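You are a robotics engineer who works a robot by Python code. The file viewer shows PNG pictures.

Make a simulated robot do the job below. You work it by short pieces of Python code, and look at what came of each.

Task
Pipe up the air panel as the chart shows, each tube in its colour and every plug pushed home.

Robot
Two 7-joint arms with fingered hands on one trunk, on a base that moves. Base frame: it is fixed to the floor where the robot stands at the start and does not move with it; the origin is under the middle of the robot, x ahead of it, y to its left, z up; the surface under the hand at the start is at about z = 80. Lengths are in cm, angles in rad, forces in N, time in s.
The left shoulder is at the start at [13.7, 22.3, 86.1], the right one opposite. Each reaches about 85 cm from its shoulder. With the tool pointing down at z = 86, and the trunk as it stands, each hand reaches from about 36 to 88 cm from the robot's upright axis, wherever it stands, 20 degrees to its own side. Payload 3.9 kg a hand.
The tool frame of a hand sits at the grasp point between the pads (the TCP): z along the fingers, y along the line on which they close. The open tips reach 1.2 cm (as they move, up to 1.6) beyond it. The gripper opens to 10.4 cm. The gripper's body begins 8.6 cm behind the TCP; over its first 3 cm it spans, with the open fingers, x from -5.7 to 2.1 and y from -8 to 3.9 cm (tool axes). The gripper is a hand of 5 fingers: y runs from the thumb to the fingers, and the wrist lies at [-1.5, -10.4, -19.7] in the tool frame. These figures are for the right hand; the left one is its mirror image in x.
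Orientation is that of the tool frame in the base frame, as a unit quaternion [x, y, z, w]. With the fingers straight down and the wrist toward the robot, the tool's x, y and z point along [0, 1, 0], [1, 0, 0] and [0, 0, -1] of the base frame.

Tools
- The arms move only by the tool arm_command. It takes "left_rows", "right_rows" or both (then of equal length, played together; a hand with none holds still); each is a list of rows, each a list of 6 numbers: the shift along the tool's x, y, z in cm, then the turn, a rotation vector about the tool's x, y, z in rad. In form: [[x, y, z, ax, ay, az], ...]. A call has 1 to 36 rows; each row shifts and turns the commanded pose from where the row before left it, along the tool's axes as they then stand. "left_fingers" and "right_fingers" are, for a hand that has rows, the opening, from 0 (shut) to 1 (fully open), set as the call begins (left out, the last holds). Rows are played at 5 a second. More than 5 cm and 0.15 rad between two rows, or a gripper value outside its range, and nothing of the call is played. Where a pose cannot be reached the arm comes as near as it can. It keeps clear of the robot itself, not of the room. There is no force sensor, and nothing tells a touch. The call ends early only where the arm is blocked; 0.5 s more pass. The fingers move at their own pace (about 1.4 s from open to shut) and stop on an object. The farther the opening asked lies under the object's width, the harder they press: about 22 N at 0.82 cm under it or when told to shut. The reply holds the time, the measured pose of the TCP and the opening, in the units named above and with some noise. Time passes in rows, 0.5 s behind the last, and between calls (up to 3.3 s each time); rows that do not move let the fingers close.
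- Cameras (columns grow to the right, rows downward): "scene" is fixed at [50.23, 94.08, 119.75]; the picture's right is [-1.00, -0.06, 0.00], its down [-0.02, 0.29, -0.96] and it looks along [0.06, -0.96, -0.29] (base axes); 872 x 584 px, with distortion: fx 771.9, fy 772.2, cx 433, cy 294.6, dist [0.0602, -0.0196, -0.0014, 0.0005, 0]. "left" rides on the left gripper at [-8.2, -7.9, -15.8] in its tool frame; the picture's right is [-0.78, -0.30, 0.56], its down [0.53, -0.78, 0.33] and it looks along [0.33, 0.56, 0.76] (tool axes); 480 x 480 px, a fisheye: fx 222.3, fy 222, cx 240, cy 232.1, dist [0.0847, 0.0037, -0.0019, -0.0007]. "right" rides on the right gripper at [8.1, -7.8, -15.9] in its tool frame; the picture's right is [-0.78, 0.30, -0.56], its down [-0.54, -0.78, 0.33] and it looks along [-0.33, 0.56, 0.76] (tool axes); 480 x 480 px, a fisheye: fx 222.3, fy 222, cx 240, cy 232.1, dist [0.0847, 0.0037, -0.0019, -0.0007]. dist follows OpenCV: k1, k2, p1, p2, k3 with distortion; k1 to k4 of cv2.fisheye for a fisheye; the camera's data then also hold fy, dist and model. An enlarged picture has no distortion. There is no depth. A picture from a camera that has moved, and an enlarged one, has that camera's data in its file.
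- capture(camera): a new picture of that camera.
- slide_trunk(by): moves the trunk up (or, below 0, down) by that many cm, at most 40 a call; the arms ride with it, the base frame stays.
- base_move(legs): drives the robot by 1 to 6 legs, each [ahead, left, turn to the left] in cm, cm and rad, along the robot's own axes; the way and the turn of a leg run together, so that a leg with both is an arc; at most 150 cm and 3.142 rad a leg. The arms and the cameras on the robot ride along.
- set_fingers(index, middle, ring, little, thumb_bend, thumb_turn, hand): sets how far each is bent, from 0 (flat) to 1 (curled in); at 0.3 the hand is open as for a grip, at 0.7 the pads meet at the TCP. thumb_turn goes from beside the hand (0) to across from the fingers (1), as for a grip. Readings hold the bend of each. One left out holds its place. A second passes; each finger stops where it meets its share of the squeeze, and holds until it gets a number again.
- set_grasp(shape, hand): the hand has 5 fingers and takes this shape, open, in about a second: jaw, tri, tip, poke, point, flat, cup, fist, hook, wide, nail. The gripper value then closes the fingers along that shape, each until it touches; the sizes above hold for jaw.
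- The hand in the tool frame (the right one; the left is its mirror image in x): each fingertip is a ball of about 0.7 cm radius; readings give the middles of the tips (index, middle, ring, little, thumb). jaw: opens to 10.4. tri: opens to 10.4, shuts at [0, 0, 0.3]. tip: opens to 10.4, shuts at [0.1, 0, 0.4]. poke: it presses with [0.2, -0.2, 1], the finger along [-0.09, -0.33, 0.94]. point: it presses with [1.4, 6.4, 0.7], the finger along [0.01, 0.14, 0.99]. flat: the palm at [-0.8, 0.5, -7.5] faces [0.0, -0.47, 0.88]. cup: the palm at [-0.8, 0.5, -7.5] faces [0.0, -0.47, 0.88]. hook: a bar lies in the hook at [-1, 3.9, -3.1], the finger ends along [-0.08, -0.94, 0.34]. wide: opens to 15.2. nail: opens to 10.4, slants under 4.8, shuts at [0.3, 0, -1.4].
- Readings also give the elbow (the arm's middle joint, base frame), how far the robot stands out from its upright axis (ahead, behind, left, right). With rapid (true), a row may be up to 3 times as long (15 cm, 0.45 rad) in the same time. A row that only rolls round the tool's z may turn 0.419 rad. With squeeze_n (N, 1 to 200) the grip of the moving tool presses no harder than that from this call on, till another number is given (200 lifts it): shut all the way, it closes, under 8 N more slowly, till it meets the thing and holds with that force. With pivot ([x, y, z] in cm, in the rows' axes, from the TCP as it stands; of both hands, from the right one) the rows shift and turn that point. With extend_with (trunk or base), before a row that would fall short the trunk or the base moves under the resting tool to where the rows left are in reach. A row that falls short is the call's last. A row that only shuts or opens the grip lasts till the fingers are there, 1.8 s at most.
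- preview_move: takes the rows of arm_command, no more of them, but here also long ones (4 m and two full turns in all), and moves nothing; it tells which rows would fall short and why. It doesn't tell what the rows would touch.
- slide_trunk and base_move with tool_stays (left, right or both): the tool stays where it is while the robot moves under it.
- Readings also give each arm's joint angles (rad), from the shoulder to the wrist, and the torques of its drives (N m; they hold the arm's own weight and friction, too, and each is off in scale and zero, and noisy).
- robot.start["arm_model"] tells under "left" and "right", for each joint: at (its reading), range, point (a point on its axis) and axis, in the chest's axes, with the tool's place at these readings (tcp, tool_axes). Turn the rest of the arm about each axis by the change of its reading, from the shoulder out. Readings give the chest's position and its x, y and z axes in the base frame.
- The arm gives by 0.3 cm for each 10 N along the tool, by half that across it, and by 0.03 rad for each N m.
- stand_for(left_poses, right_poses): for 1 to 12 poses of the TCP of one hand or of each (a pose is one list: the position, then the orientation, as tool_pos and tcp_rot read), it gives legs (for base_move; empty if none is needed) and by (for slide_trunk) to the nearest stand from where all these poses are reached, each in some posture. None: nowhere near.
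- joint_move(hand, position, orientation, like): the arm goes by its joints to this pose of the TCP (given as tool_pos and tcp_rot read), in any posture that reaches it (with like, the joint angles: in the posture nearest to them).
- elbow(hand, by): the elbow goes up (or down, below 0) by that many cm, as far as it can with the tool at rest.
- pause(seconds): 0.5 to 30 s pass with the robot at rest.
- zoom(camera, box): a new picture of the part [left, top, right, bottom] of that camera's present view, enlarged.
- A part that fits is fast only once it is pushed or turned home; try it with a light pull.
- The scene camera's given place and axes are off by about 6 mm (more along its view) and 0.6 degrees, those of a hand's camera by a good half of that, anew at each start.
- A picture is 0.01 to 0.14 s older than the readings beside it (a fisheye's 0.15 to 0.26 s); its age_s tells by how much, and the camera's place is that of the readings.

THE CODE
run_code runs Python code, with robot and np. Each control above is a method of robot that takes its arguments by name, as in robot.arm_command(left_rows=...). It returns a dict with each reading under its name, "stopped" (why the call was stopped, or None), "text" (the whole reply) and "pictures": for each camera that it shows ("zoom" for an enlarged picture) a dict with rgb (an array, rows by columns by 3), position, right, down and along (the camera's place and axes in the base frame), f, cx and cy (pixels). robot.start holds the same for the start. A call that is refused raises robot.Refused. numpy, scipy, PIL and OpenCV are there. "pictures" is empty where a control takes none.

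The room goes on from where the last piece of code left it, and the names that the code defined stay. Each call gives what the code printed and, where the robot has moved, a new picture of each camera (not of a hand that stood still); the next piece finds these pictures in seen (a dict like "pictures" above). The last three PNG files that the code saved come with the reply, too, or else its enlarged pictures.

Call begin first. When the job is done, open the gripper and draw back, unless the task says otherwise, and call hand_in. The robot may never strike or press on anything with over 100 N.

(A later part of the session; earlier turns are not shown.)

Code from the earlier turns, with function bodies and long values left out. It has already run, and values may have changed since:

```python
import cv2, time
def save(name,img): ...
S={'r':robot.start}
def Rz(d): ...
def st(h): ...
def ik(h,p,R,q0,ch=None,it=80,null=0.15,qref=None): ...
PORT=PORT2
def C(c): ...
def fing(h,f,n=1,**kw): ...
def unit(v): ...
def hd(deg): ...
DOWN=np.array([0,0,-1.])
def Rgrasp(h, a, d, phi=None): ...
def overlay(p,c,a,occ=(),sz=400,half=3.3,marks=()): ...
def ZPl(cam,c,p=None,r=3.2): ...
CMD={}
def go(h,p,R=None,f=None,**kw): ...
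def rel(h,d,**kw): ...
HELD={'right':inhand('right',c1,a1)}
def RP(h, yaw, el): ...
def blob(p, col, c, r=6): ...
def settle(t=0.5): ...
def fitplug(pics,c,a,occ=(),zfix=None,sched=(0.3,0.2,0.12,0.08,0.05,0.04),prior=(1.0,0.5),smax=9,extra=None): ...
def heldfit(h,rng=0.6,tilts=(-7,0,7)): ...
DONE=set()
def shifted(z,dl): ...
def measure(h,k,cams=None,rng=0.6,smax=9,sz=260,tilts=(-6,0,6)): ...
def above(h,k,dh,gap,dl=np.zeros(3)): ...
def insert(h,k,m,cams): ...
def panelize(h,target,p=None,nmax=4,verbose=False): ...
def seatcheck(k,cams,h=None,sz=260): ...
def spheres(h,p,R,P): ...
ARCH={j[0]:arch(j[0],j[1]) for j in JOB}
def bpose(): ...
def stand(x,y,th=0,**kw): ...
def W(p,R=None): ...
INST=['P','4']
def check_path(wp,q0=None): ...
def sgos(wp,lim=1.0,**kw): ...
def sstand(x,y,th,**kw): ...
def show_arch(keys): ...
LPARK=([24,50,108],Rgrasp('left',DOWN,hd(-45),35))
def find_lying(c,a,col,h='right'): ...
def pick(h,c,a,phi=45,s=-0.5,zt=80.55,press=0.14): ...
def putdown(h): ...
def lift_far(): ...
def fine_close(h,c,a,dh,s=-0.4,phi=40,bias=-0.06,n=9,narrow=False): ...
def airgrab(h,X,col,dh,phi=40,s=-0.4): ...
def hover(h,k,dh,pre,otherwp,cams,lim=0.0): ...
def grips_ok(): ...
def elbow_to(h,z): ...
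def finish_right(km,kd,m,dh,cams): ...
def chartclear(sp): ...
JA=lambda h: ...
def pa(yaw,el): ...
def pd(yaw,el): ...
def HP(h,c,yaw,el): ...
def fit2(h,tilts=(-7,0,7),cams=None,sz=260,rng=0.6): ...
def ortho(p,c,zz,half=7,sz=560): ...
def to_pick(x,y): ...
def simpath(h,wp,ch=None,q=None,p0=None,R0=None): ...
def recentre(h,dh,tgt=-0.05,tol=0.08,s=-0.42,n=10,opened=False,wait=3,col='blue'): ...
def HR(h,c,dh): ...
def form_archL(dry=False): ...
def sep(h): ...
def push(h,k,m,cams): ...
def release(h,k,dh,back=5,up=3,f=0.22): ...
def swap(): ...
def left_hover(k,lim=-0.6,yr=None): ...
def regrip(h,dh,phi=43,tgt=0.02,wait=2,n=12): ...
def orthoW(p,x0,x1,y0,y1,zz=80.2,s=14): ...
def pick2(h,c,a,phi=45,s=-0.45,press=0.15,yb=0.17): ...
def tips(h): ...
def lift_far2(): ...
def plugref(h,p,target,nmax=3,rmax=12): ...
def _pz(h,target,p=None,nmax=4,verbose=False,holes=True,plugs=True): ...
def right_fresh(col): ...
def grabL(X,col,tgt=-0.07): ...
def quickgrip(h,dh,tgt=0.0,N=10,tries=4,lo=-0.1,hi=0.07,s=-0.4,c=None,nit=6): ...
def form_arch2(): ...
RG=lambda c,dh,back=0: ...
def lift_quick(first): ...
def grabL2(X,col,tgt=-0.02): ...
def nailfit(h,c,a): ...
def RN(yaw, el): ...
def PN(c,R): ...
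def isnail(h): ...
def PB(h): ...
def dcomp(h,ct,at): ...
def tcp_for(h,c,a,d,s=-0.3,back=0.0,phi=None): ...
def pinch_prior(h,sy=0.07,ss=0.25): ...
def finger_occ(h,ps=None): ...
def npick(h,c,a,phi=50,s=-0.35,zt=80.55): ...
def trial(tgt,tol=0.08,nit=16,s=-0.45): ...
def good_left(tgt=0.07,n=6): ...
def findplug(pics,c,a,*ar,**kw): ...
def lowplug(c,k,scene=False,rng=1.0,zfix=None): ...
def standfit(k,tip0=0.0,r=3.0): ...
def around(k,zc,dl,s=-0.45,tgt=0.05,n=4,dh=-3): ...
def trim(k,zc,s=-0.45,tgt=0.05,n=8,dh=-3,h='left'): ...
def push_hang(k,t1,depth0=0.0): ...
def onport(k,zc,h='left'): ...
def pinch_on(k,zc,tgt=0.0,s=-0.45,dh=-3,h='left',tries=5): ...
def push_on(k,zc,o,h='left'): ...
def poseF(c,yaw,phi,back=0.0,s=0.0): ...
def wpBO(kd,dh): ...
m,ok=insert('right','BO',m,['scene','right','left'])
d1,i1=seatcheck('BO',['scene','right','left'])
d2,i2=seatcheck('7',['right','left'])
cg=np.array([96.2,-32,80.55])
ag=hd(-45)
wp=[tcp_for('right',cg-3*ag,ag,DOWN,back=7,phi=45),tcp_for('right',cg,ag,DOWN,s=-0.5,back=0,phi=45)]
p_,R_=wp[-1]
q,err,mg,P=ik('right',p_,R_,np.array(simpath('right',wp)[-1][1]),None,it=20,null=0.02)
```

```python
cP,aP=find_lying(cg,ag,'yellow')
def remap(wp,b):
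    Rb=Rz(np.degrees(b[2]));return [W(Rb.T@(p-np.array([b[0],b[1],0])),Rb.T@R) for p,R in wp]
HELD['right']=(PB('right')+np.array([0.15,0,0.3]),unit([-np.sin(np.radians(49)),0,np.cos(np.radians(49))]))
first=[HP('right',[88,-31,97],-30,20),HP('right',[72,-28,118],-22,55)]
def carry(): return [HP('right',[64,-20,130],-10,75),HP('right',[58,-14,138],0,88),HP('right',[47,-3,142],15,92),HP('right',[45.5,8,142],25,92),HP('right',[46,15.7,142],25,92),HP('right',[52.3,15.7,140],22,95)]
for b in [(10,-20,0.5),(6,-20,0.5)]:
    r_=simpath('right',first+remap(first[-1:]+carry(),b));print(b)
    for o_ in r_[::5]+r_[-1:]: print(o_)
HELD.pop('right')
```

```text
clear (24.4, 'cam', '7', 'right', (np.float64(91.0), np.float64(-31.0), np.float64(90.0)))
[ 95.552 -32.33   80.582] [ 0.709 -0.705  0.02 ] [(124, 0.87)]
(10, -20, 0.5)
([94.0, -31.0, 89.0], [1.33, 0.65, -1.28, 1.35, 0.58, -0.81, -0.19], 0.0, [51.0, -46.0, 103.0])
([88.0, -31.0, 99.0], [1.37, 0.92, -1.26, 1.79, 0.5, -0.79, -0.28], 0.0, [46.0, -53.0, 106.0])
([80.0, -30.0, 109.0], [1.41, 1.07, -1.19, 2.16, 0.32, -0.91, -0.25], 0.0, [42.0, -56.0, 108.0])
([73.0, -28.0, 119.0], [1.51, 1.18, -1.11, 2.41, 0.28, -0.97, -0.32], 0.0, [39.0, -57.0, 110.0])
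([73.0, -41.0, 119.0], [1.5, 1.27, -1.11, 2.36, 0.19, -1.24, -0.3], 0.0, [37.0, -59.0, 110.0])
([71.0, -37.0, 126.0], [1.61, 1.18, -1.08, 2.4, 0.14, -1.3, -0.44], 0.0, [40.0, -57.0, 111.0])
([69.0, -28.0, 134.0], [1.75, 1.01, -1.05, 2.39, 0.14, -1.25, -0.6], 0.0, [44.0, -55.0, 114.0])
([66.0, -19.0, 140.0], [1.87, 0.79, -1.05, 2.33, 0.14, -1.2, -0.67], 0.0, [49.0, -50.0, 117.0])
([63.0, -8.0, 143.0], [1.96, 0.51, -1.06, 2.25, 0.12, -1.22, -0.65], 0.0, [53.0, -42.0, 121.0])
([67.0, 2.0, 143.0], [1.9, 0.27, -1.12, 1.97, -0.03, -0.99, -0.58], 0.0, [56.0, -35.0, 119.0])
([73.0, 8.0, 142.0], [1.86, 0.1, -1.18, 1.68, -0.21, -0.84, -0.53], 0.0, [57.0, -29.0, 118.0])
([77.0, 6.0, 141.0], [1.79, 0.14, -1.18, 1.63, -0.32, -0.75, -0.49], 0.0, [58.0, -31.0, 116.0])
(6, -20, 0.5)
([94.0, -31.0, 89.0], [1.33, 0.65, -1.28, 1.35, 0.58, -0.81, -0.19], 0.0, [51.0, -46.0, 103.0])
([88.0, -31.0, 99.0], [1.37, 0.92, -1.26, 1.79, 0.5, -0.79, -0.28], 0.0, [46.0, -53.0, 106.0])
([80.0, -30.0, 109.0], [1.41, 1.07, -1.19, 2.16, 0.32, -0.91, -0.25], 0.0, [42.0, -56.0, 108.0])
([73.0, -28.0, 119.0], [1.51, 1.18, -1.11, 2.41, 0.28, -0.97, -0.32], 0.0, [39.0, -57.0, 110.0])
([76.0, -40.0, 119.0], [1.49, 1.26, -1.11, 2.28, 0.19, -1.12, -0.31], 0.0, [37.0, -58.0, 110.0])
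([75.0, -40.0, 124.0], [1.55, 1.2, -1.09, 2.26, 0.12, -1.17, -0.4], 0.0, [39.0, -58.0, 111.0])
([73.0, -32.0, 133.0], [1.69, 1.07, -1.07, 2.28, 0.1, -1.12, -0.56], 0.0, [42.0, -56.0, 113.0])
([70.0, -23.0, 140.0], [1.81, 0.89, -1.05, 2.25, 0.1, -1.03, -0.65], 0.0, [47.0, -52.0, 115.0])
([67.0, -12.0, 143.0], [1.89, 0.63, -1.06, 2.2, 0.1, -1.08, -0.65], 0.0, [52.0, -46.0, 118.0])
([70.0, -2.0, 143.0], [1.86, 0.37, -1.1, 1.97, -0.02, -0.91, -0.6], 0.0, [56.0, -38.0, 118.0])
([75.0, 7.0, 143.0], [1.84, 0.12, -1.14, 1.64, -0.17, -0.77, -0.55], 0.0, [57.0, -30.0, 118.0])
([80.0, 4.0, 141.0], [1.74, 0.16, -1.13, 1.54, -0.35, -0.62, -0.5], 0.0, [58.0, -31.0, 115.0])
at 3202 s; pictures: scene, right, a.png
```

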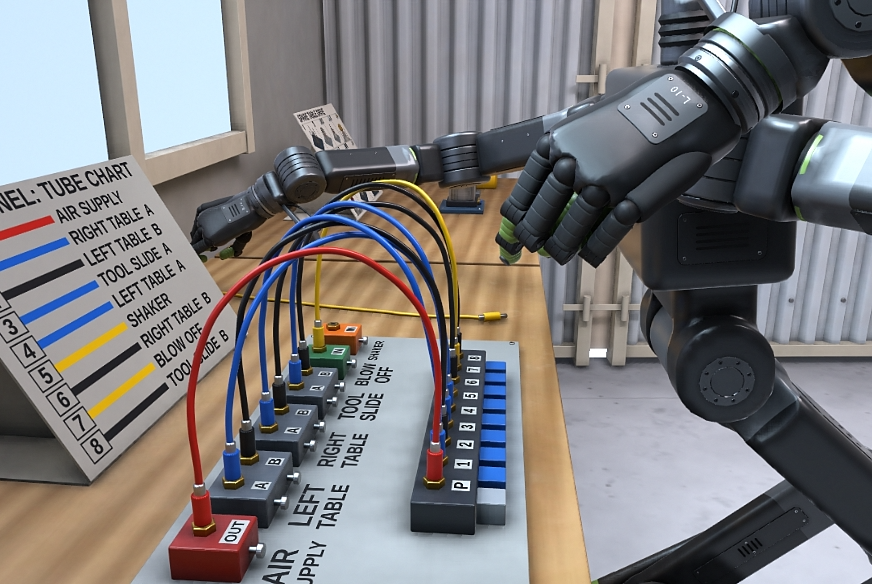

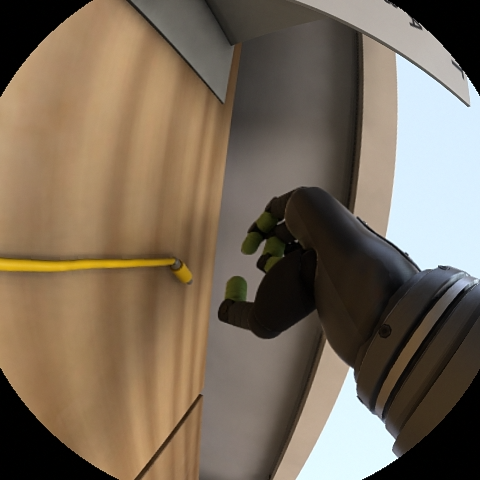

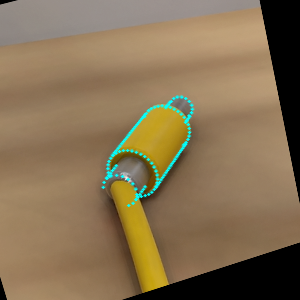

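```python
d=npick('right',cP,aP,phi=44,s=-0.6);print(d)
assert d['sep']>2.0 and d['off']<0.55,d
sgos({'right':[HP('right',[88,-31,97],-30,25),HP('right',[75,-28,116],-22,58)]},ds=1.8,da=0.09,hold=1)
i1=heldfit('right')[0];assert sep('right')>2
stand(9,-20,0.5,tool_stays='right');print(bpose(),S['r']['t'])
i2=heldfit('right')[0];save('b.png',np.hstack([i1,i2]))
k='5';pL,RL=tcp_for('left',PORT[k]+[0,0,3.0],DOWN,hd(-3),s=-0.45,back=3.5,phi=40)
wL=[W([38,36,106],Rgrasp('left',DOWN,hd(-40),40)),(pL+[-10,0,8],RL)]
for o_ in simpath('left',wL+[(pL+[-2,0,3],RL),(pL,RL)])[::4]: print(o_)
```

```text
hover [ 95.413 -32.151  80.718] [ 0.724 -0.69  -0.009] [(124, 0.9)]
near [ 95.561 -32.269  80.61 ] [(99, 0.85)] {'off': 0.54, 's': -0.74, 'phi': 43.5, 'sep': 3.88}
  lag [0.   0.07 0.1 ] pinch z 81.04
  lag [0.1  0.07 0.12] pinch z 80.89
  lag [0.17 0.12 0.18] pinch z 80.79
right 3210.4 [ 0.14  0.   -1.16] [-0.69  0.07  0.72] [(91, 0.92)] {'off': 0.08, 's': -0.32, 'phi': 43.4, 'sep': 2.56}
right 3211.5 [ 0.15 -0.09 -1.1 ] [-0.71  0.03  0.71] [(92, 0.88)] {'off': 0.14, 's': -0.34, 'phi': 44.9, 'sep': 2.61}
right 3212.9 [ 0.1  -0.03 -1.05] [-0.73  0.02  0.69] [(93, 0.9)] {'off': 0.15, 's': -0.42, 'phi': 46.6, 'sep': 2.45}
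{'off': 0.15, 's': -0.42, 'phi': 46.6, 'sep': 2.45}
clear (26.7, 'palm', '7', 'right', (np.float64(79.0), np.float64(-29.0), np.float64(112.0)))
right 3218.8 [ 0.31 -0.08 -0.99] [-0.73  0.    0.68] [(79, 0.97)] {'off': 0.34, 's': -0.29, 'phi': 47.2, 'sep': 2.36}
base [9.25, -20.12, 0.5] []
[  9.25 -20.12   0.5 ] 3223.9
right 3223.9 [ 0.23 -0.14 -0.79] [-0.74  0.06  0.67] [(87, 0.91)] {'off': 0.43, 's': -0.49, 'phi': 47.5, 'sep': 2.37}
([9.0, 34.0, 108.0], [1.78, 2.33, -1.13, 2.26, 1.76, -1.17, 1.0], 0.0, [-29.0, 13.0, 109.0])
([18.0, 32.0, 107.0], [1.67, 2.1, -1.11, 2.43, 1.47, -1.1, 1.5], 0.0, [-25.0, 20.0, 112.0])
([27.0, 28.0, 105.0], [1.56, 1.74, -1.09, 2.51, 1.13, -1.28, 1.99], 0.78, [-17.0, 28.0, 112.0])
([33.0, 22.0, 101.0], [1.47, 1.33, -1.17, 2.51, 0.82, -1.64, 2.38], 6.69, [-5.0, 33.0, 110.0])
([39.0, 16.0, 96.0], [1.41, 0.87, -1.33, 2.51, 0.59, -1.96, 2.63], 0.59, [10.0, 32.0, 106.0])
([47.0, 16.0, 91.0], [1.34, 0.71, -1.42, 2.23, 0.42, -1.81, 2.59], 0.0, [14.0, 30.0, 103.0])
at 3224 s; pictures: scene, right, left, a.png, b.png
```

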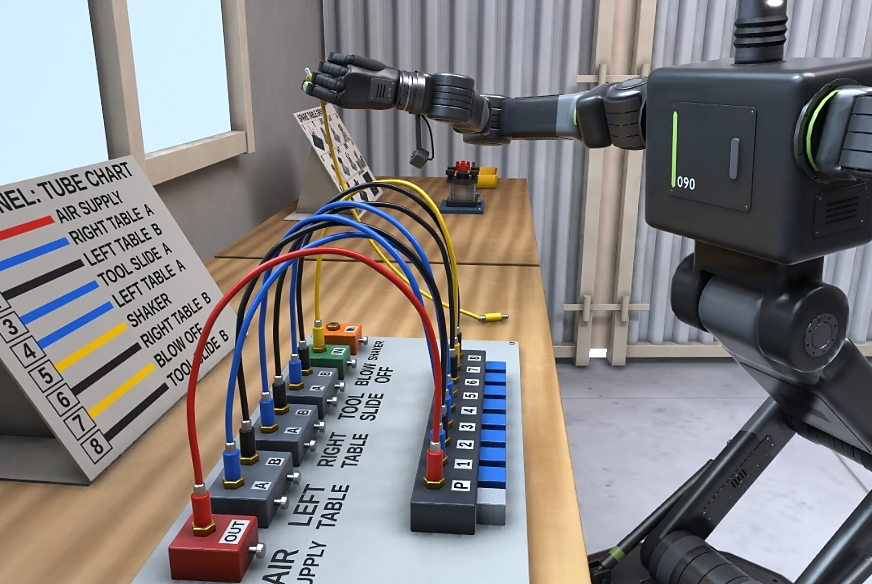

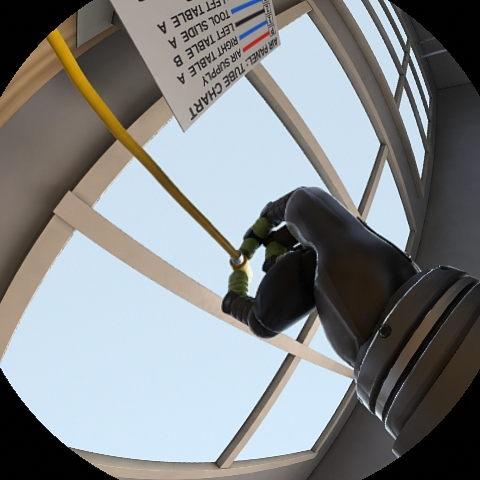

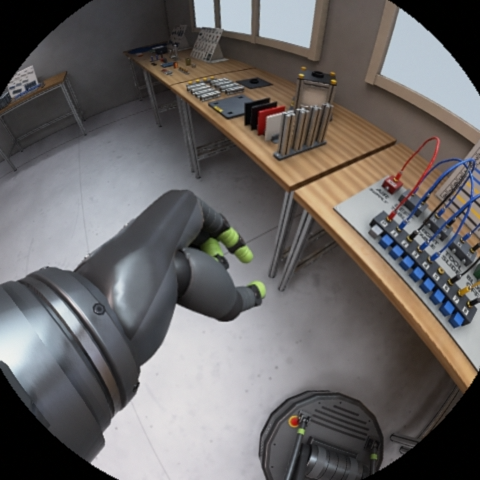

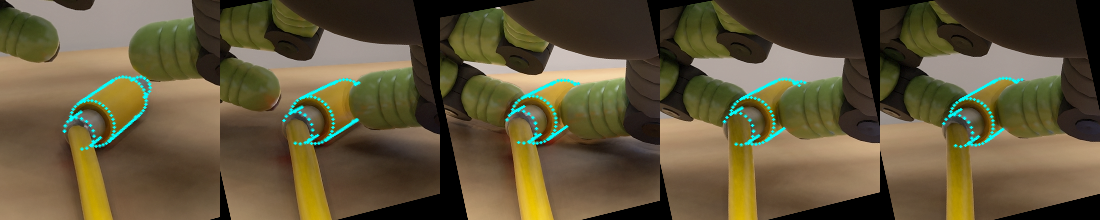

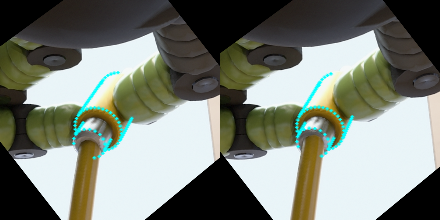

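```python
cw_=carry()
sgos({'right':cw_[:2],'left':[W([38,42,108],Rgrasp('left',DOWN,hd(-45),40)),W([47,33,104],Rgrasp('left',DOWN,hd(-50),40)),W([46,22,99],Rgrasp('left',DOWN,hd(-55),40))]},ds=1.3,da=0.09,f={'left':0.2},hold=1)
assert sep('right')>2;i1=heldfit('right')[0]
sgos({'right':cw_[2:5]},ds=1.0,da=0.08,hold=1);settle(2);i2=heldfit('right')[0];save('b.png',np.hstack([i1,i2]))
X=np.array([46,15.7,91.7]);b=blob(ZPl('left',X,r=5),'yellow',X);c,a,ql,im=lowplug(b,k,scene=False,rng=1.5);save('a.png',im)
```

```text
clear (12.1, 'ix', '3', 'left', (np.float64(39.0), np.float64(21.0), np.float64(99.0)))
right 3232.2 [ 0.1  -0.1  -1.07] [-0.75 -0.    0.66] [(94, 0.88)] {'off': 0.14, 's': -0.4, 'phi': 48.6, 'sep': 2.35}
clear (20.4, 'cam', '7', 'right', (np.float64(46.0), np.float64(16.0), np.float64(143.0)))
right 3243.1 [ 0.37 -0.13 -0.87] [-0.75  0.02  0.66] [(91, 0.89)] {'off': 0.47, 's': -0.32, 'phi': 48.4, 'sep': 2.3}
3243.1 tip-port [-6.42  0.39  4.36] [-0.012 -0.007 -1.   ] [(128, 0.98)] dl [ 0.04 -0.1   0.04] 3
at 3243 s; pictures: scene, right, left, b.png, a.png
```

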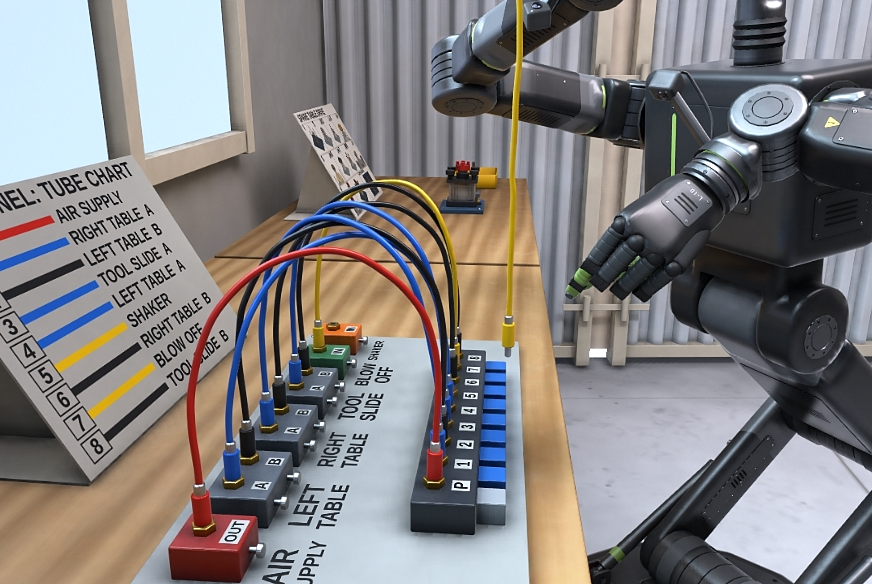

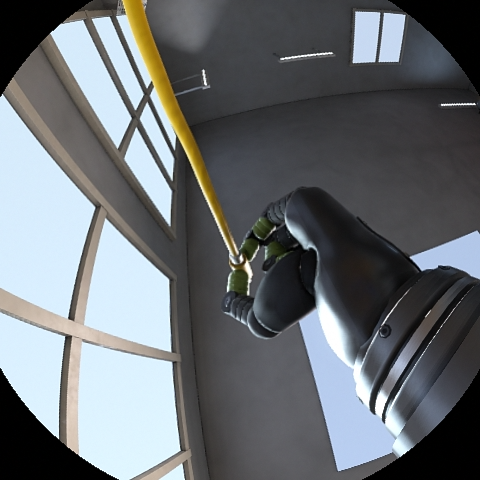

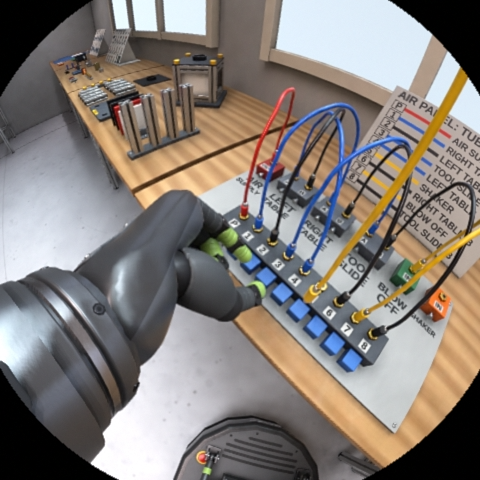

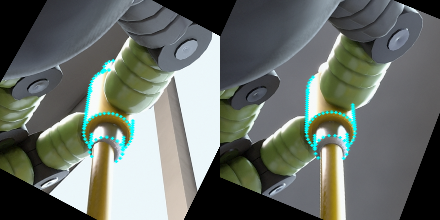

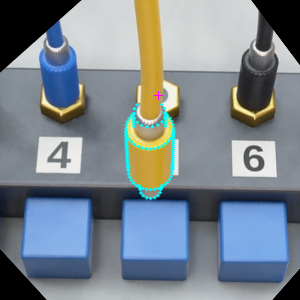

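```python
sgos({'right':[(CMD['right']['p']+[6.42,-0.39,-3.2],None)]},ds=0.5,hold=1)
sgos({'left':[(pL+[-6,1,6],RL),(pL+[-2,0,3],RL),(pL,RL)]},lim=0.3,ds=1.3,hold=1);settle(1)
c=PORT[k]+[0,0,3.7];ims=[]
for i in range(8):
    c,a,ql,im=lowplug(c,k,rng=1.0);settle(0.6);c2,a,ql,im=lowplug(c,k,rng=0.6);ims.append(im)
    assert ql[0][0]*ql[0][1]>90 and sep('right')>2
    e=PORT[k]+[0,0,0.4]-(c2+2.6*a)
    if np.linalg.norm(c2-c)>0.1: settle(1.5);continue
    if np.hypot(*e[:2])<0.1 and abs(e[2])<0.25: break
    rel('right',e*0.8,ds=0.3,nmin=3,hold=1,free=False);settle(2);c=c2+e*0.8
else: raise RuntimeError('not over the hole')
rel('right',[0,0,e[2]-0.4-0.3],ds=0.12,hold=1,free=False);settle(1)
c1,a1,dl,im=standfit(k);save('a.png',np.hstack(ims[-2:]));save('b.png',np.hstack([im,cv2.resize(heldfit('right')[0],(320,320))]))
```

```text
clear (14.5, 'cam', '7', 'right', (np.float64(53.0), np.float64(16.0), np.float64(139.0)))
clear (2.8, 'ix', '4', 'left', (np.float64(49.0), np.float64(16.0), np.float64(88.0)))
3250.6 tip-port [0.1  0.05 1.17] [-0.012 -0.007 -1.   ] [(132, 0.96)] dl [-0.04 -0.12  0.11] 4
3251.2 tip-port [0.11 0.05 1.16] [-0.011 -0.008 -1.   ] [(132, 0.96)] dl [-0.04 -0.12  0.1 ] 4
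3254.2 tip-port [ 0.01 -0.    0.56] [-0.015 -0.012 -1.   ] [(132, 0.95)] dl [-0.03 -0.11  0.09] 4
3254.8 tip-port [ 0.01 -0.01  0.56] [-0.015 -0.012 -1.   ] [(132, 0.95)] dl [-0.03 -0.11  0.09] 4
3257.9 tip-port [ 0.15  0.13 -0.44] [ 0.16  -0.087 -0.983] [(107, 0.88)]
right 3257.9 [ 0.25 -0.18 -0.87] [-0.75  0.01  0.66] [(91, 0.9)] {'off': 0.39, 's': -0.41, 'phi': 48.5, 'sep': 2.33}
at 3258 s; pictures: scene, right, left, a.png, b.png
```

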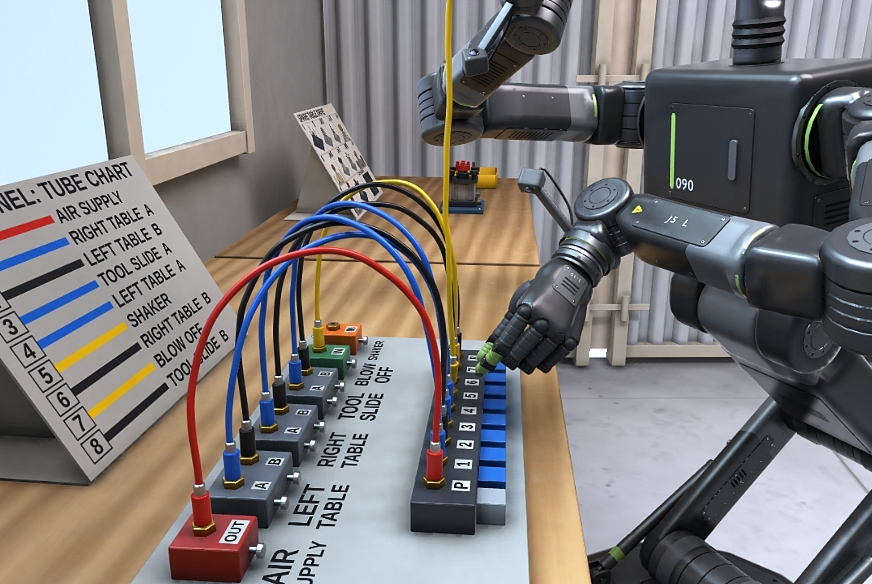

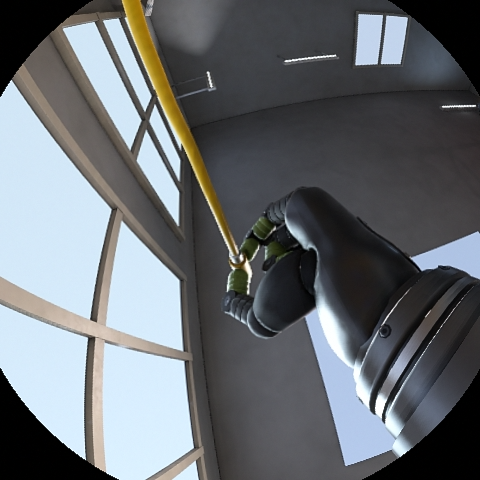

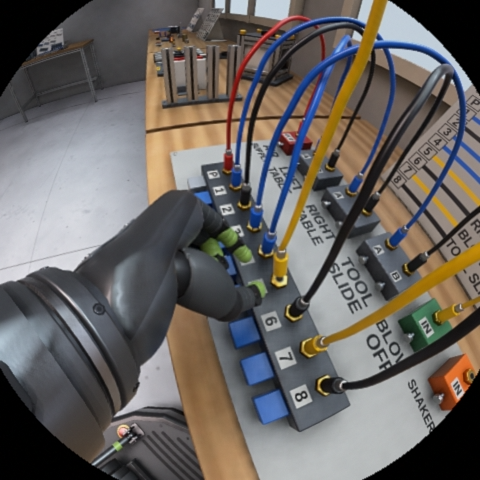

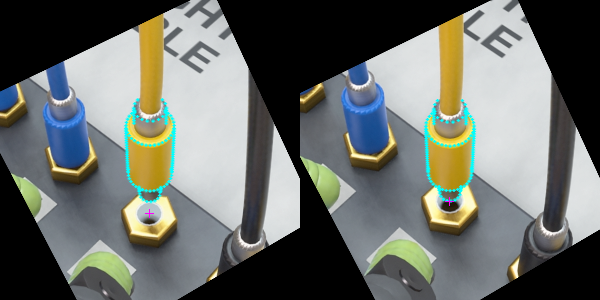

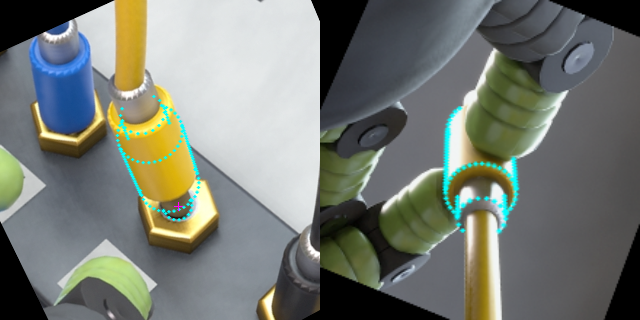

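```python
def standfit(k,tip0=0.0,r=3.0):
    dl,n,p=panelize('left',PORT[k]);z=shifted(ZPl('left',PORT[k]+[0,0,2],p,r=r),dl);res=[];occ=[(o+dl,r_) for o,r_ in finger_occ('left')]
    for h0 in (tip0+0.15,tip0-0.15):
        for tx in (-0.2,-0.1,0,0.1,0.2):
          for ty in (-0.2,-0.1,0,0.1,0.2):
            if abs(tx)+abs(ty)>0.31: continue
            a0=unit([tx,ty,-1]);c1,a1,ql=fitplug([z],PORT[k]+[0,0,h0]-2.6*a0,a0,occ,sched=(0.15,0.08,0.04),prior=(0.3,0.1));res.append((ql[0][0]*ql[0][1] if ql else 0,c1,a1,ql))
    _,c1,a1,ql=max(res,key=lambda x:x[0]);c1,a1,ql=fitplug([z],c1,a1,occ,sched=(0.07,0.05,0.04),prior=(0.3,0.1));print(S['r']['t'],'tip-port',(c1+2.6*a1-PORT[k]).round(2),a1.round(3),ql)
    return c1,a1,dl,overlay(z,c1,a1,occ,sz=320,half=3.5,marks=[PORT[k]])['rgb']
c1,a1,dl,im0=standfit(k)
rel('right',[0,0,0.35],ds=0.12,hold=1,free=False);settle(1)
c1,a1,dl,im=standfit(k);save('a.png',np.hstack([im0,im]))
```

```text
3257.9 tip-port [-0.02 -0.02 -0.04] [ 0.077 -0.239 -0.968] [(133, 0.92)]
3259.7 tip-port [-0.03  0.1   0.  ] [-0.018 -0.022 -1.   ] [(132, 0.92)]
at 3260 s; pictures: scene, a.png
```

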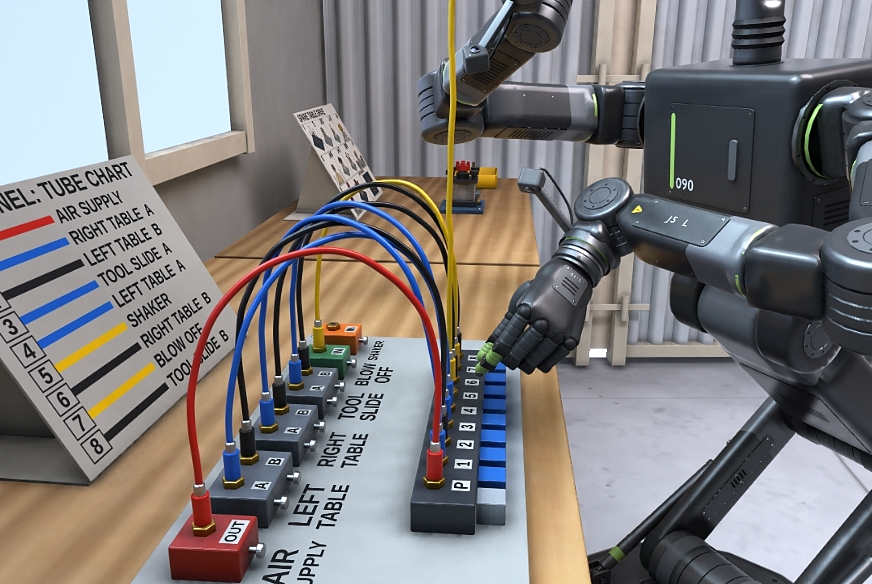

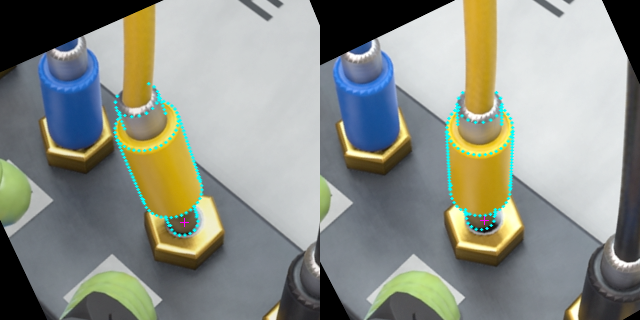

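```python
rel('right',[0,0,-0.08],ds=0.12,hold=1,free=False)
zc=2.58
t1=around(k,zc,dl,tgt=0.0,n=1)
o=pinch_on(k,zc)
ok=push_on(k,zc,o);print(ok,sep('right'))
if ok:
    fing('left',0.18,2);HELD.pop('left');go('left',CMD['left']['p']-hd(-3)*4+[0,0,1.5],ds=0.7,hold=1);settle()
    d,im=seatcheck(k,['left'],'left');save('b.png',np.hstack([im,cv2.resize(heldfit('right')[0],(260,260))]))
```

```text
3264.2 axis of port: {'off': 0.12, 's': -0.29, 'phi': 39.9, 'sep': 3.32} y -0.22 | plug {'off': 0.31, 's': -0.27, 'phi': 42.4, 'sep': 3.32} y -0.00 [0.19 0.21 0.  ] [-0.05 -0.06 -1.  ] [(100, 0.91)] 1
3264.2 {'off': 0.3, 's': -0.15, 'phi': 41.1, 'sep': 3.32} y -0.01 sleeve-axis [-0.15  0.22 -0.01] [-0.02 -0.03 -1.  ] [(101, 0.91)] 2
3265.5 {'off': 0.1, 's': -0.54, 'phi': 43.1, 'sep': 3.32} y 0.06 sleeve-axis [0.17 0.17 0.01] [-0.06 -0.07 -1.  ] [(97, 0.97)] 1
3266.7 {'off': 0.09, 's': -0.59, 'phi': 42.8, 'sep': 3.32} y -0.10 sleeve-axis [ 0.17  0.16 -0.01] [-0.05 -0.07 -1.  ] [(92, 0.96)] 1
3268.4 {'off': -0.0, 's': -0.49, 'phi': 43.0, 'sep': 3.32} y 0.20 sleeve-axis [0.17 0.18 0.  ] [-0.06 -0.07 -1.  ] [(100, 0.95)] 1
3269.5 {'off': -0.05, 's': -0.35, 'phi': 43.0, 'sep': 3.32} y -0.13 sleeve-axis [ 0.16  0.17 -0.  ] [-0.06 -0.07 -1.  ] [(94, 0.96)] 1
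3270.7 {'off': 0.13, 's': -0.46, 'phi': 42.9, 'sep': 3.32} y 0.10 sleeve-axis [ 0.16  0.17 -0.01] [-0.06 -0.07 -1.  ] [(98, 0.96)] 1
3271.7 {'off': 0.0, 's': -0.41, 'phi': 42.8, 'sep': 3.32} y 0.07 sleeve-axis [ 0.13  0.15 -0.  ] [-0.05 -0.06 -1.  ] [(98, 0.98)] 1
3273.2 {'off': -0.05, 's': -0.38, 'phi': 42.7, 'sep': 2.53} y 0.01 sleeve-axis [0.1  0.13 0.04] [-0.05 -0.04 -1.  ] [(85, 0.93)] 1
3274.1 {'off': -0.03, 's': -0.37, 'phi': 42.2, 'sep': 2.14} y 0.02 sleeve-axis [0.08 0.17 0.04] [-0.04 -0.04 -1.  ] [(81, 0.89)] 1
3275.3 {'off': -0.25, 's': -0.37, 'phi': 40.4, 'sep': 2.17} y 0.08 sleeve-axis [ 0.01 -0.04  0.02] [-0.01 -0.   -1.  ] [(82, 0.95)] 1
  lag [-0.11  0.07  0.11] sep 2.17
3277.5 {'off': -0.01, 's': -0.36, 'phi': 40.3, 'sep': 2.17} y 0.05 sleeve-axis [0.01 0.01 0.01] [-0.   -0.02 -1.  ] [(82, 0.99)] 1
  lag [-0.09  0.02  0.51] sep 2.22
  lag [-0.06  0.02  0.78] sep 2.22
travel 1.47 of 1.31
True 2.37
5 depth 1.35 [-0.063 -0.044 -0.997] [(116, 0.9)]
right 3287.4 [ 0.3  -0.12 -0.97] [-0.76  0.03  0.65] [(93, 0.9)] {'off': 0.36, 's': -0.31, 'phi': 49.7, 'sep': 2.37}
at 3287 s; pictures: scene, right, left, a.png, b.png
```

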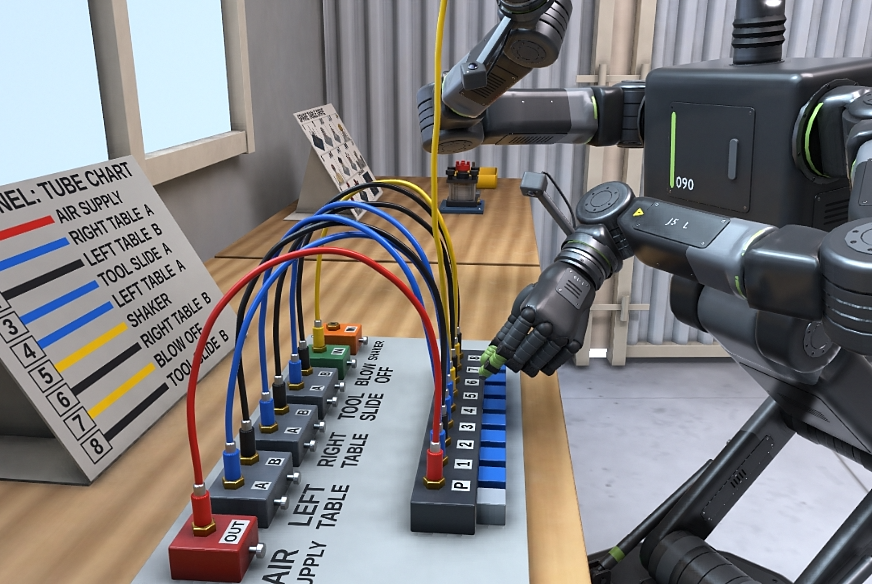

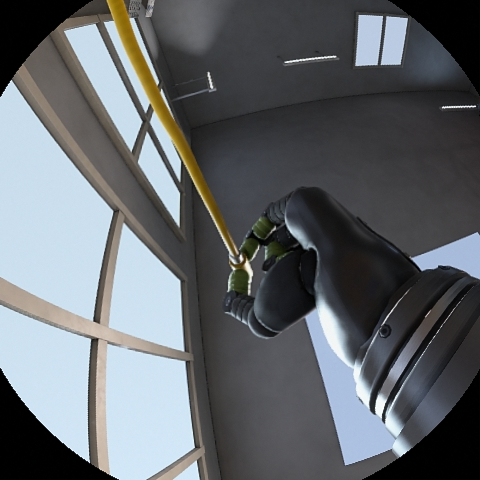

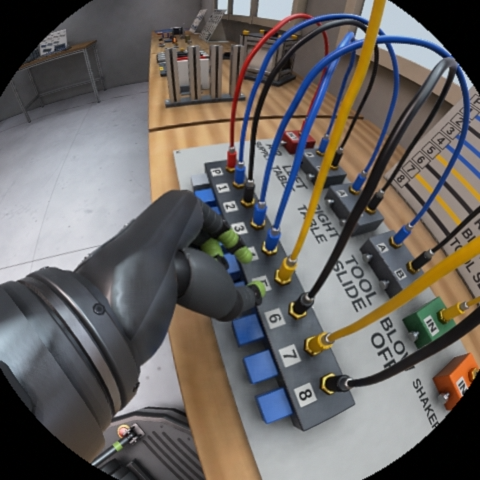

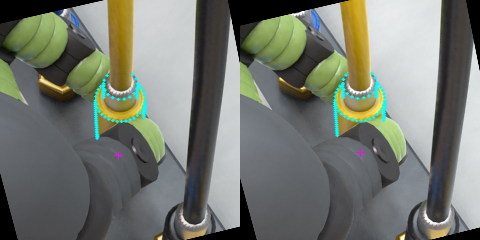

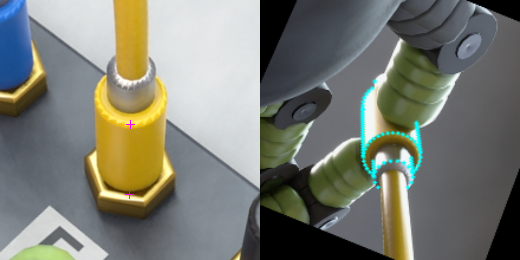

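```python
DONE.add('5')
wS=[HP('right',[54,10,134.3],10,80),HP('right',[60,1,127],-25,35),HP('right',[66,-6,116],-48,-20),HP('right',[69,-9,104],-60,-70)]
wS2=[HR('right',PORT['SH']+[0.3,-2,11],118),above('right','SH',118,2.0)]
r_=simpath('right',wS+wS2)
for o_ in r_[::4]+r_[-1:]: print(o_)
print(check_path({'right':wS+wS2}))
assert max(o_[2] for o_ in r_)<0.3
go('left',CMD['left']['p']+[-4,0,5],ds=1.5)
sgos({'right':wS,'left':[(np.array([40,13,99.]),Rgrasp('left',DOWN,hd(-26),40))]},ds=1.5,da=0.09,hold=1)
i1=heldfit('right',tilts=(-14,-7,0,7,14))[0];save('b.png',i1)
```

```text
([53.0, 14.0, 136.0], [1.68, 0.19, -1.17, 1.77, -0.33, -0.9, -0.48], 0.0, [54.0, -26.0, 112.0])
([56.0, 8.0, 133.0], [1.73, 0.15, -1.11, 1.85, -0.09, -1.43, -0.57], 0.0, [53.0, -25.0, 114.0])
([59.0, 4.0, 130.0], [1.73, 0.06, -1.0, 1.75, -0.01, -1.8, -0.51], 0.0, [52.0, -22.0, 114.0])
([62.0, -0.0, 126.0], [1.72, 0.02, -0.87, 1.6, 0.07, -2.01, -0.4], 1.44, [51.0, -21.0, 114.0])
([64.0, -3.0, 120.0], [1.77, 0.18, -0.9, 1.55, 0.46, -2.01, 0.06], 3.3, [54.0, -26.0, 116.0])
([66.0, -6.0, 115.0], [1.73, 0.36, -0.87, 1.5, 0.8, -2.0, 0.39], 0.0, [55.0, -32.0, 114.0])
([68.0, -8.0, 109.0], [1.49, 0.52, -0.69, 1.6, 0.96, -1.81, 0.63], 0.0, [56.0, -37.0, 107.0])
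([69.0, -9.0, 103.0], [1.17, 0.65, -0.48, 1.65, 1.12, -1.53, 0.77], 0.0, [54.0, -43.0, 100.0])
([69.0, -7.0, 95.0], [0.83, 0.63, -0.34, 1.6, 1.24, -1.17, 0.71], 0.0, [49.0, -45.0, 92.0])
([69.0, -5.0, 88.0], [0.75, 0.57, -0.38, 1.54, 1.19, -1.05, 0.63], 0.0, [48.0, -44.0, 90.0])
(5.6, 'ix', '7', 'right', (np.float64(69.0), np.float64(-5.0), np.float64(88.0)))
Traceback (most recent call last):
  File "code302", line 8, in <module>
    assert max(o_[2] for o_ in r_)<0.3
           ^^^^^^^^^^^^^^^^^^^^^^^^^^^
AssertionError
at 3287 s; pictures: none, as the robot has not moved
```

```python
wS=[HP('right',[55,10,134],18,80),HP('right',[62,0,126],-2,38),HP('right',[67,-7,115],-28,-18),HP('right',[69,-9,104],-52,-70)]
r_=simpath('right',wS+wS2)
for o_ in r_[::4]+r_[-1:]: print(o_)
assert max(o_[2] for o_ in r_)<0.3
go('left',CMD['left']['p']+[-4,0,5],ds=1.5)
sgos({'right':wS,'left':[(np.array([40,13,99.]),Rgrasp('left',DOWN,hd(-26),40))]},ds=1.5,da=0.09,hold=1)
print(S['r']['right_elbow'])
if S['r']['right_elbow'][2]<106: elbow_to('right',109)
i1=heldfit('right',tilts=(-14,-7,0,7,14))[0];save('b.png',i1);st('right');print(S['r']['right_elbow'])
```

```text
([54.0, 14.0, 136.0], [1.67, 0.22, -1.16, 1.77, -0.33, -0.83, -0.46], 0.0, [54.0, -27.0, 112.0])
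([58.0, 7.0, 132.0], [1.73, 0.31, -1.1, 1.92, 0.08, -1.22, -0.52], 0.0, [55.0, -30.0, 114.0])
([62.0, 2.0, 127.0], [1.73, 0.34, -0.98, 1.91, 0.37, -1.56, -0.46], 0.0, [55.0, -31.0, 114.0])
([65.0, -2.0, 122.0], [1.7, 0.34, -0.87, 1.8, 0.56, -1.77, -0.27], 0.0, [55.0, -31.0, 113.0])
([67.0, -6.0, 117.0], [1.63, 0.37, -0.75, 1.66, 0.74, -1.88, -0.06], 0.0, [56.0, -32.0, 112.0])
([68.0, -8.0, 112.0], [1.52, 0.44, -0.62, 1.56, 0.9, -1.86, 0.16], 0.0, [56.0, -35.0, 108.0])
([68.0, -8.0, 107.0], [1.32, 0.51, -0.47, 1.56, 1.03, -1.74, 0.41], 0.0, [55.0, -38.0, 103.0])
([69.0, -8.0, 101.0], [1.06, 0.56, -0.32, 1.59, 1.13, -1.54, 0.6], 0.0, [52.0, -41.0, 97.0])
([69.0, -6.0, 92.0], [0.76, 0.5, -0.22, 1.59, 1.13, -1.24, 0.63], 0.0, [48.0, -42.0, 90.0])
([69.0, -5.0, 88.0], [0.71, 0.47, -0.25, 1.54, 1.11, -1.16, 0.57], 0.0, [46.0, -42.0, 88.0])
clear (8.3, 'th', '6', 'left', (np.float64(43.0), np.float64(15.0), np.float64(94.0)))
Traceback (most recent call last):
  File "code303", line 7, in <module>
    sgos({'right':wS,'left':[(np.array([40,13,99.]),Rgrasp('left',DOWN,hd(-26),40))]},ds=1.5,da=0.09,hold=1)
    ~~~~^^^^^^^^^^^^^^^^^^^^^^^^^^^^^^^^^^^^^^^^^^^^^^^^^^^^^^^^^^^^^^^^^^^^^^^^^^^^^^^^^^^^^^^^^^^^^^^^^^^^
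  File "code103", line 22, in sgos
    return gos(wp,**kw)
  File "code28", line 28, in gos
    raise RuntimeError('preview: '+t.split('\n')[0])
RuntimeError: preview: left hand would fall short: row 5, 6 (row 5: joint 4 at its end (1 is at the shoulder); short by 0.5 cm and 0.017 rad; the last pose is in reach with the trunk moved by 5.0 cm; with extend_with the robot looks for a place from which the rows are in reach)
at 3289 s; pictures: scene, left
```

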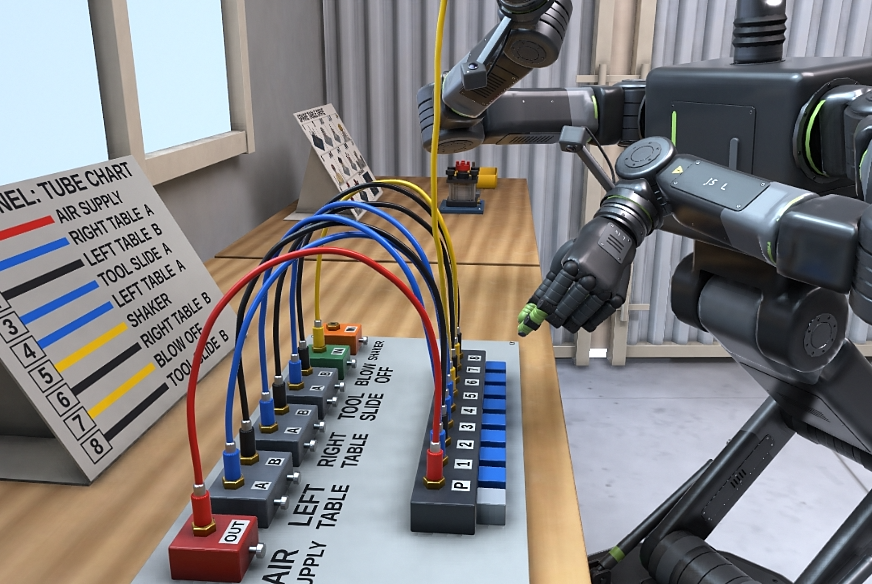

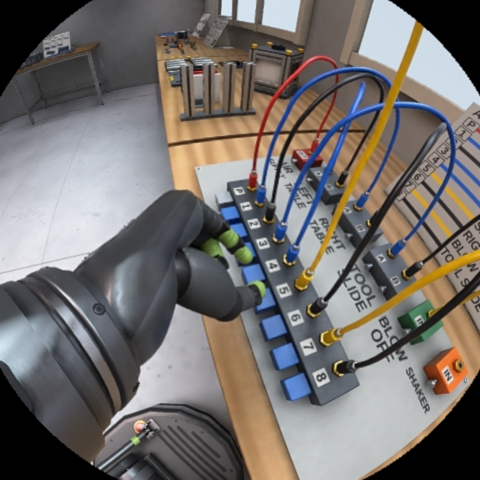

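```python
sgos({'right':wS},ds=1.5,da=0.09,hold=1)
print(S['r']['right_elbow'])
if S['r']['right_elbow'][2]<106: elbow_to('right',109)
i1=heldfit('right',tilts=(-14,-7,0,7,14))[0];save('b.png',i1);st('right');print(S['r']['right_elbow'])
wS2=[HR('right',PORT['SH']+[0.3,-2,11],118),above('right','SH',118,2.0)]
r_=simpath('right',wS2)
for o_ in r_[::3]+r_[-1:]: print(o_)
```

```text
clear (10.4, 'ix', '7', 'right', (np.float64(69.0), np.float64(-9.0), np.float64(103.0)))
[54.07, -42.7, 100.37]
right elbow [54.56, -48.57, 108.8] [1.522, 0.883, -1.08, 1.578, 1.548, -1.171, 0.681]
right 3300.4 [ 0.07 -0.11 -0.99] [-0.81  0.02  0.59] [(100, 0.94)] {'off': 0.23, 's': -0.45, 'phi': 54.1, 'sep': 2.31}
right [ 69.02  -8.82 102.98] z [-0.318  0.377 -0.87 ] y [ 0.795  0.606 -0.027] w 0.83 q [1.522, 0.883, -1.08, 1.578, 1.548, -1.171, 0.681]
[54.56, -48.57, 108.8]
([69.0, -8.0, 101.0], [1.43, 0.91, -1.06, 1.58, 1.57, -1.05, 0.71], 0.0, [54.0, -50.0, 107.0])
([69.0, -7.0, 95.0], [1.15, 0.94, -1.01, 1.6, 1.65, -0.68, 0.75], 0.0, [52.0, -52.0, 102.0])
([69.0, -5.0, 88.0], [1.06, 0.86, -1.04, 1.53, 1.62, -0.58, 0.68], 0.0, [51.0, -50.0, 99.0])
([69.0, -5.0, 88.0], [1.06, 0.86, -1.04, 1.53, 1.62, -0.58, 0.68], 0.0, [51.0, -50.0, 99.0])
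at 3300 s; pictures: scene, right, b.png
```

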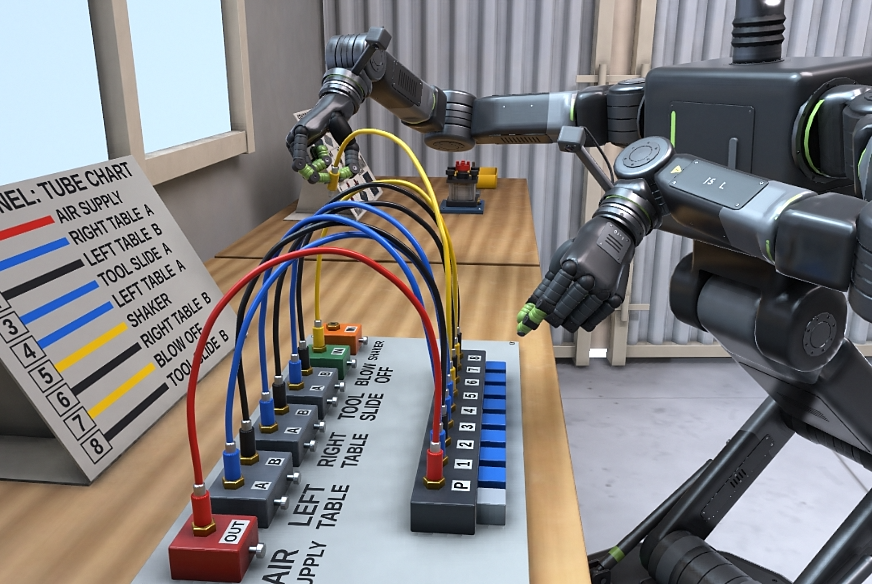

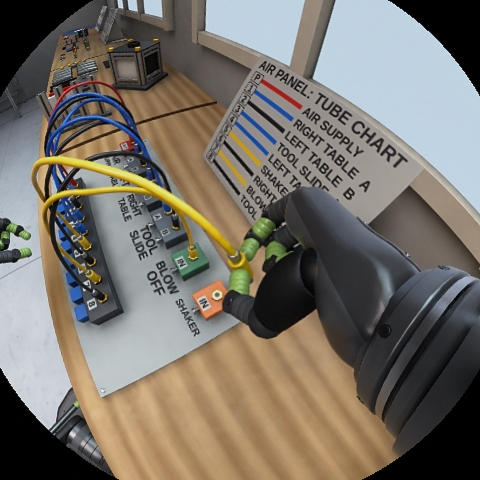

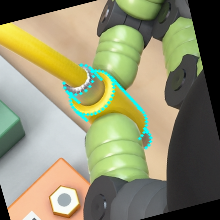

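```python
sgos({'right':wS2},ds=1.3,da=0.08,hold=2);settle()
assert sep('right')>2
m=measure('right','SH',['scene','right','left'],sz=300,tilts=(-12,-6,0,6,12));save('a.png',m['im'])
```

```text
clear (5.5, 'ix', '7', 'right', (np.float64(69.0), np.float64(-5.0), np.float64(88.0)))
3304.0 tip-port [0.21 0.13 1.97] axis [ 0.024 -0.035 -0.999] [(133, 0.9), (94, 0.83), (123, 0.91)] {'off': 0.39, 's': -0.49, 'phi': 56.7, 'sep': 2.31}
at 3304 s; pictures: scene, right, a.png
```

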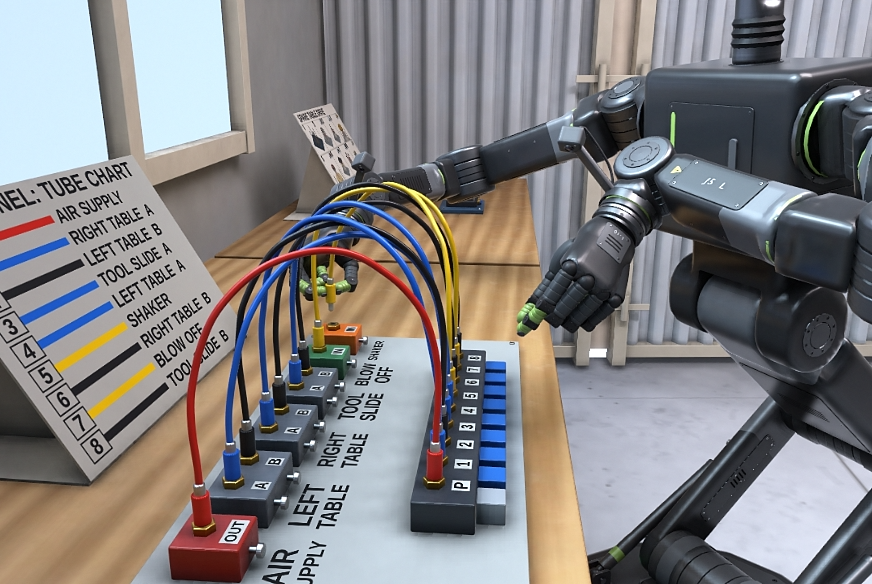

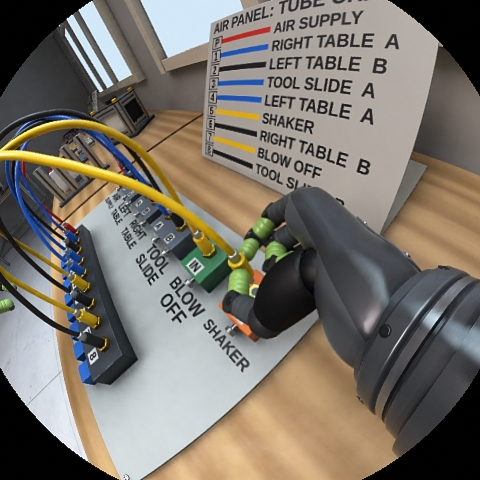

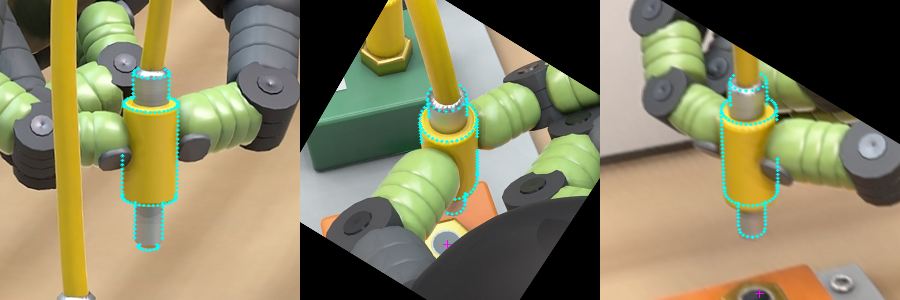

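```python
m,ok=insert('right','SH',m,['scene','right','left'])
```

```text
reached within [0.19 0.06 0.02]
3305.8 tip-port [-0.07  0.02  0.35] axis [ 0.002  0.001 -1.   ] [(136, 0.96), (88, 0.76), (122, 0.91)] {'off': 0.4, 's': -0.4, 'phi': 56.4, 'sep': 2.31}
3308.4 tip-port [-0.01  0.1  -0.33] axis [ 0.052  0.005 -0.999] [(113, 0.76), (88, 0.84), (109, 0.94)] {'off': 0.41, 's': -0.53, 'phi': 57.5, 'sep': 2.25}
SH depth 1.23 [ 0.036 -0.026 -0.999] [(104, 0.88), (102, 0.93)]
   lag [ 0.06 -0.06  0.68] sep 2.33
SH depth 1.30 [ 0.026 -0.004 -1.   ] [(104, 0.94), (102, 0.97)]
   lag [0.03 0.04 0.87] sep 2.33
HOME
at 3314 s; pictures: scene, right, a.png
```

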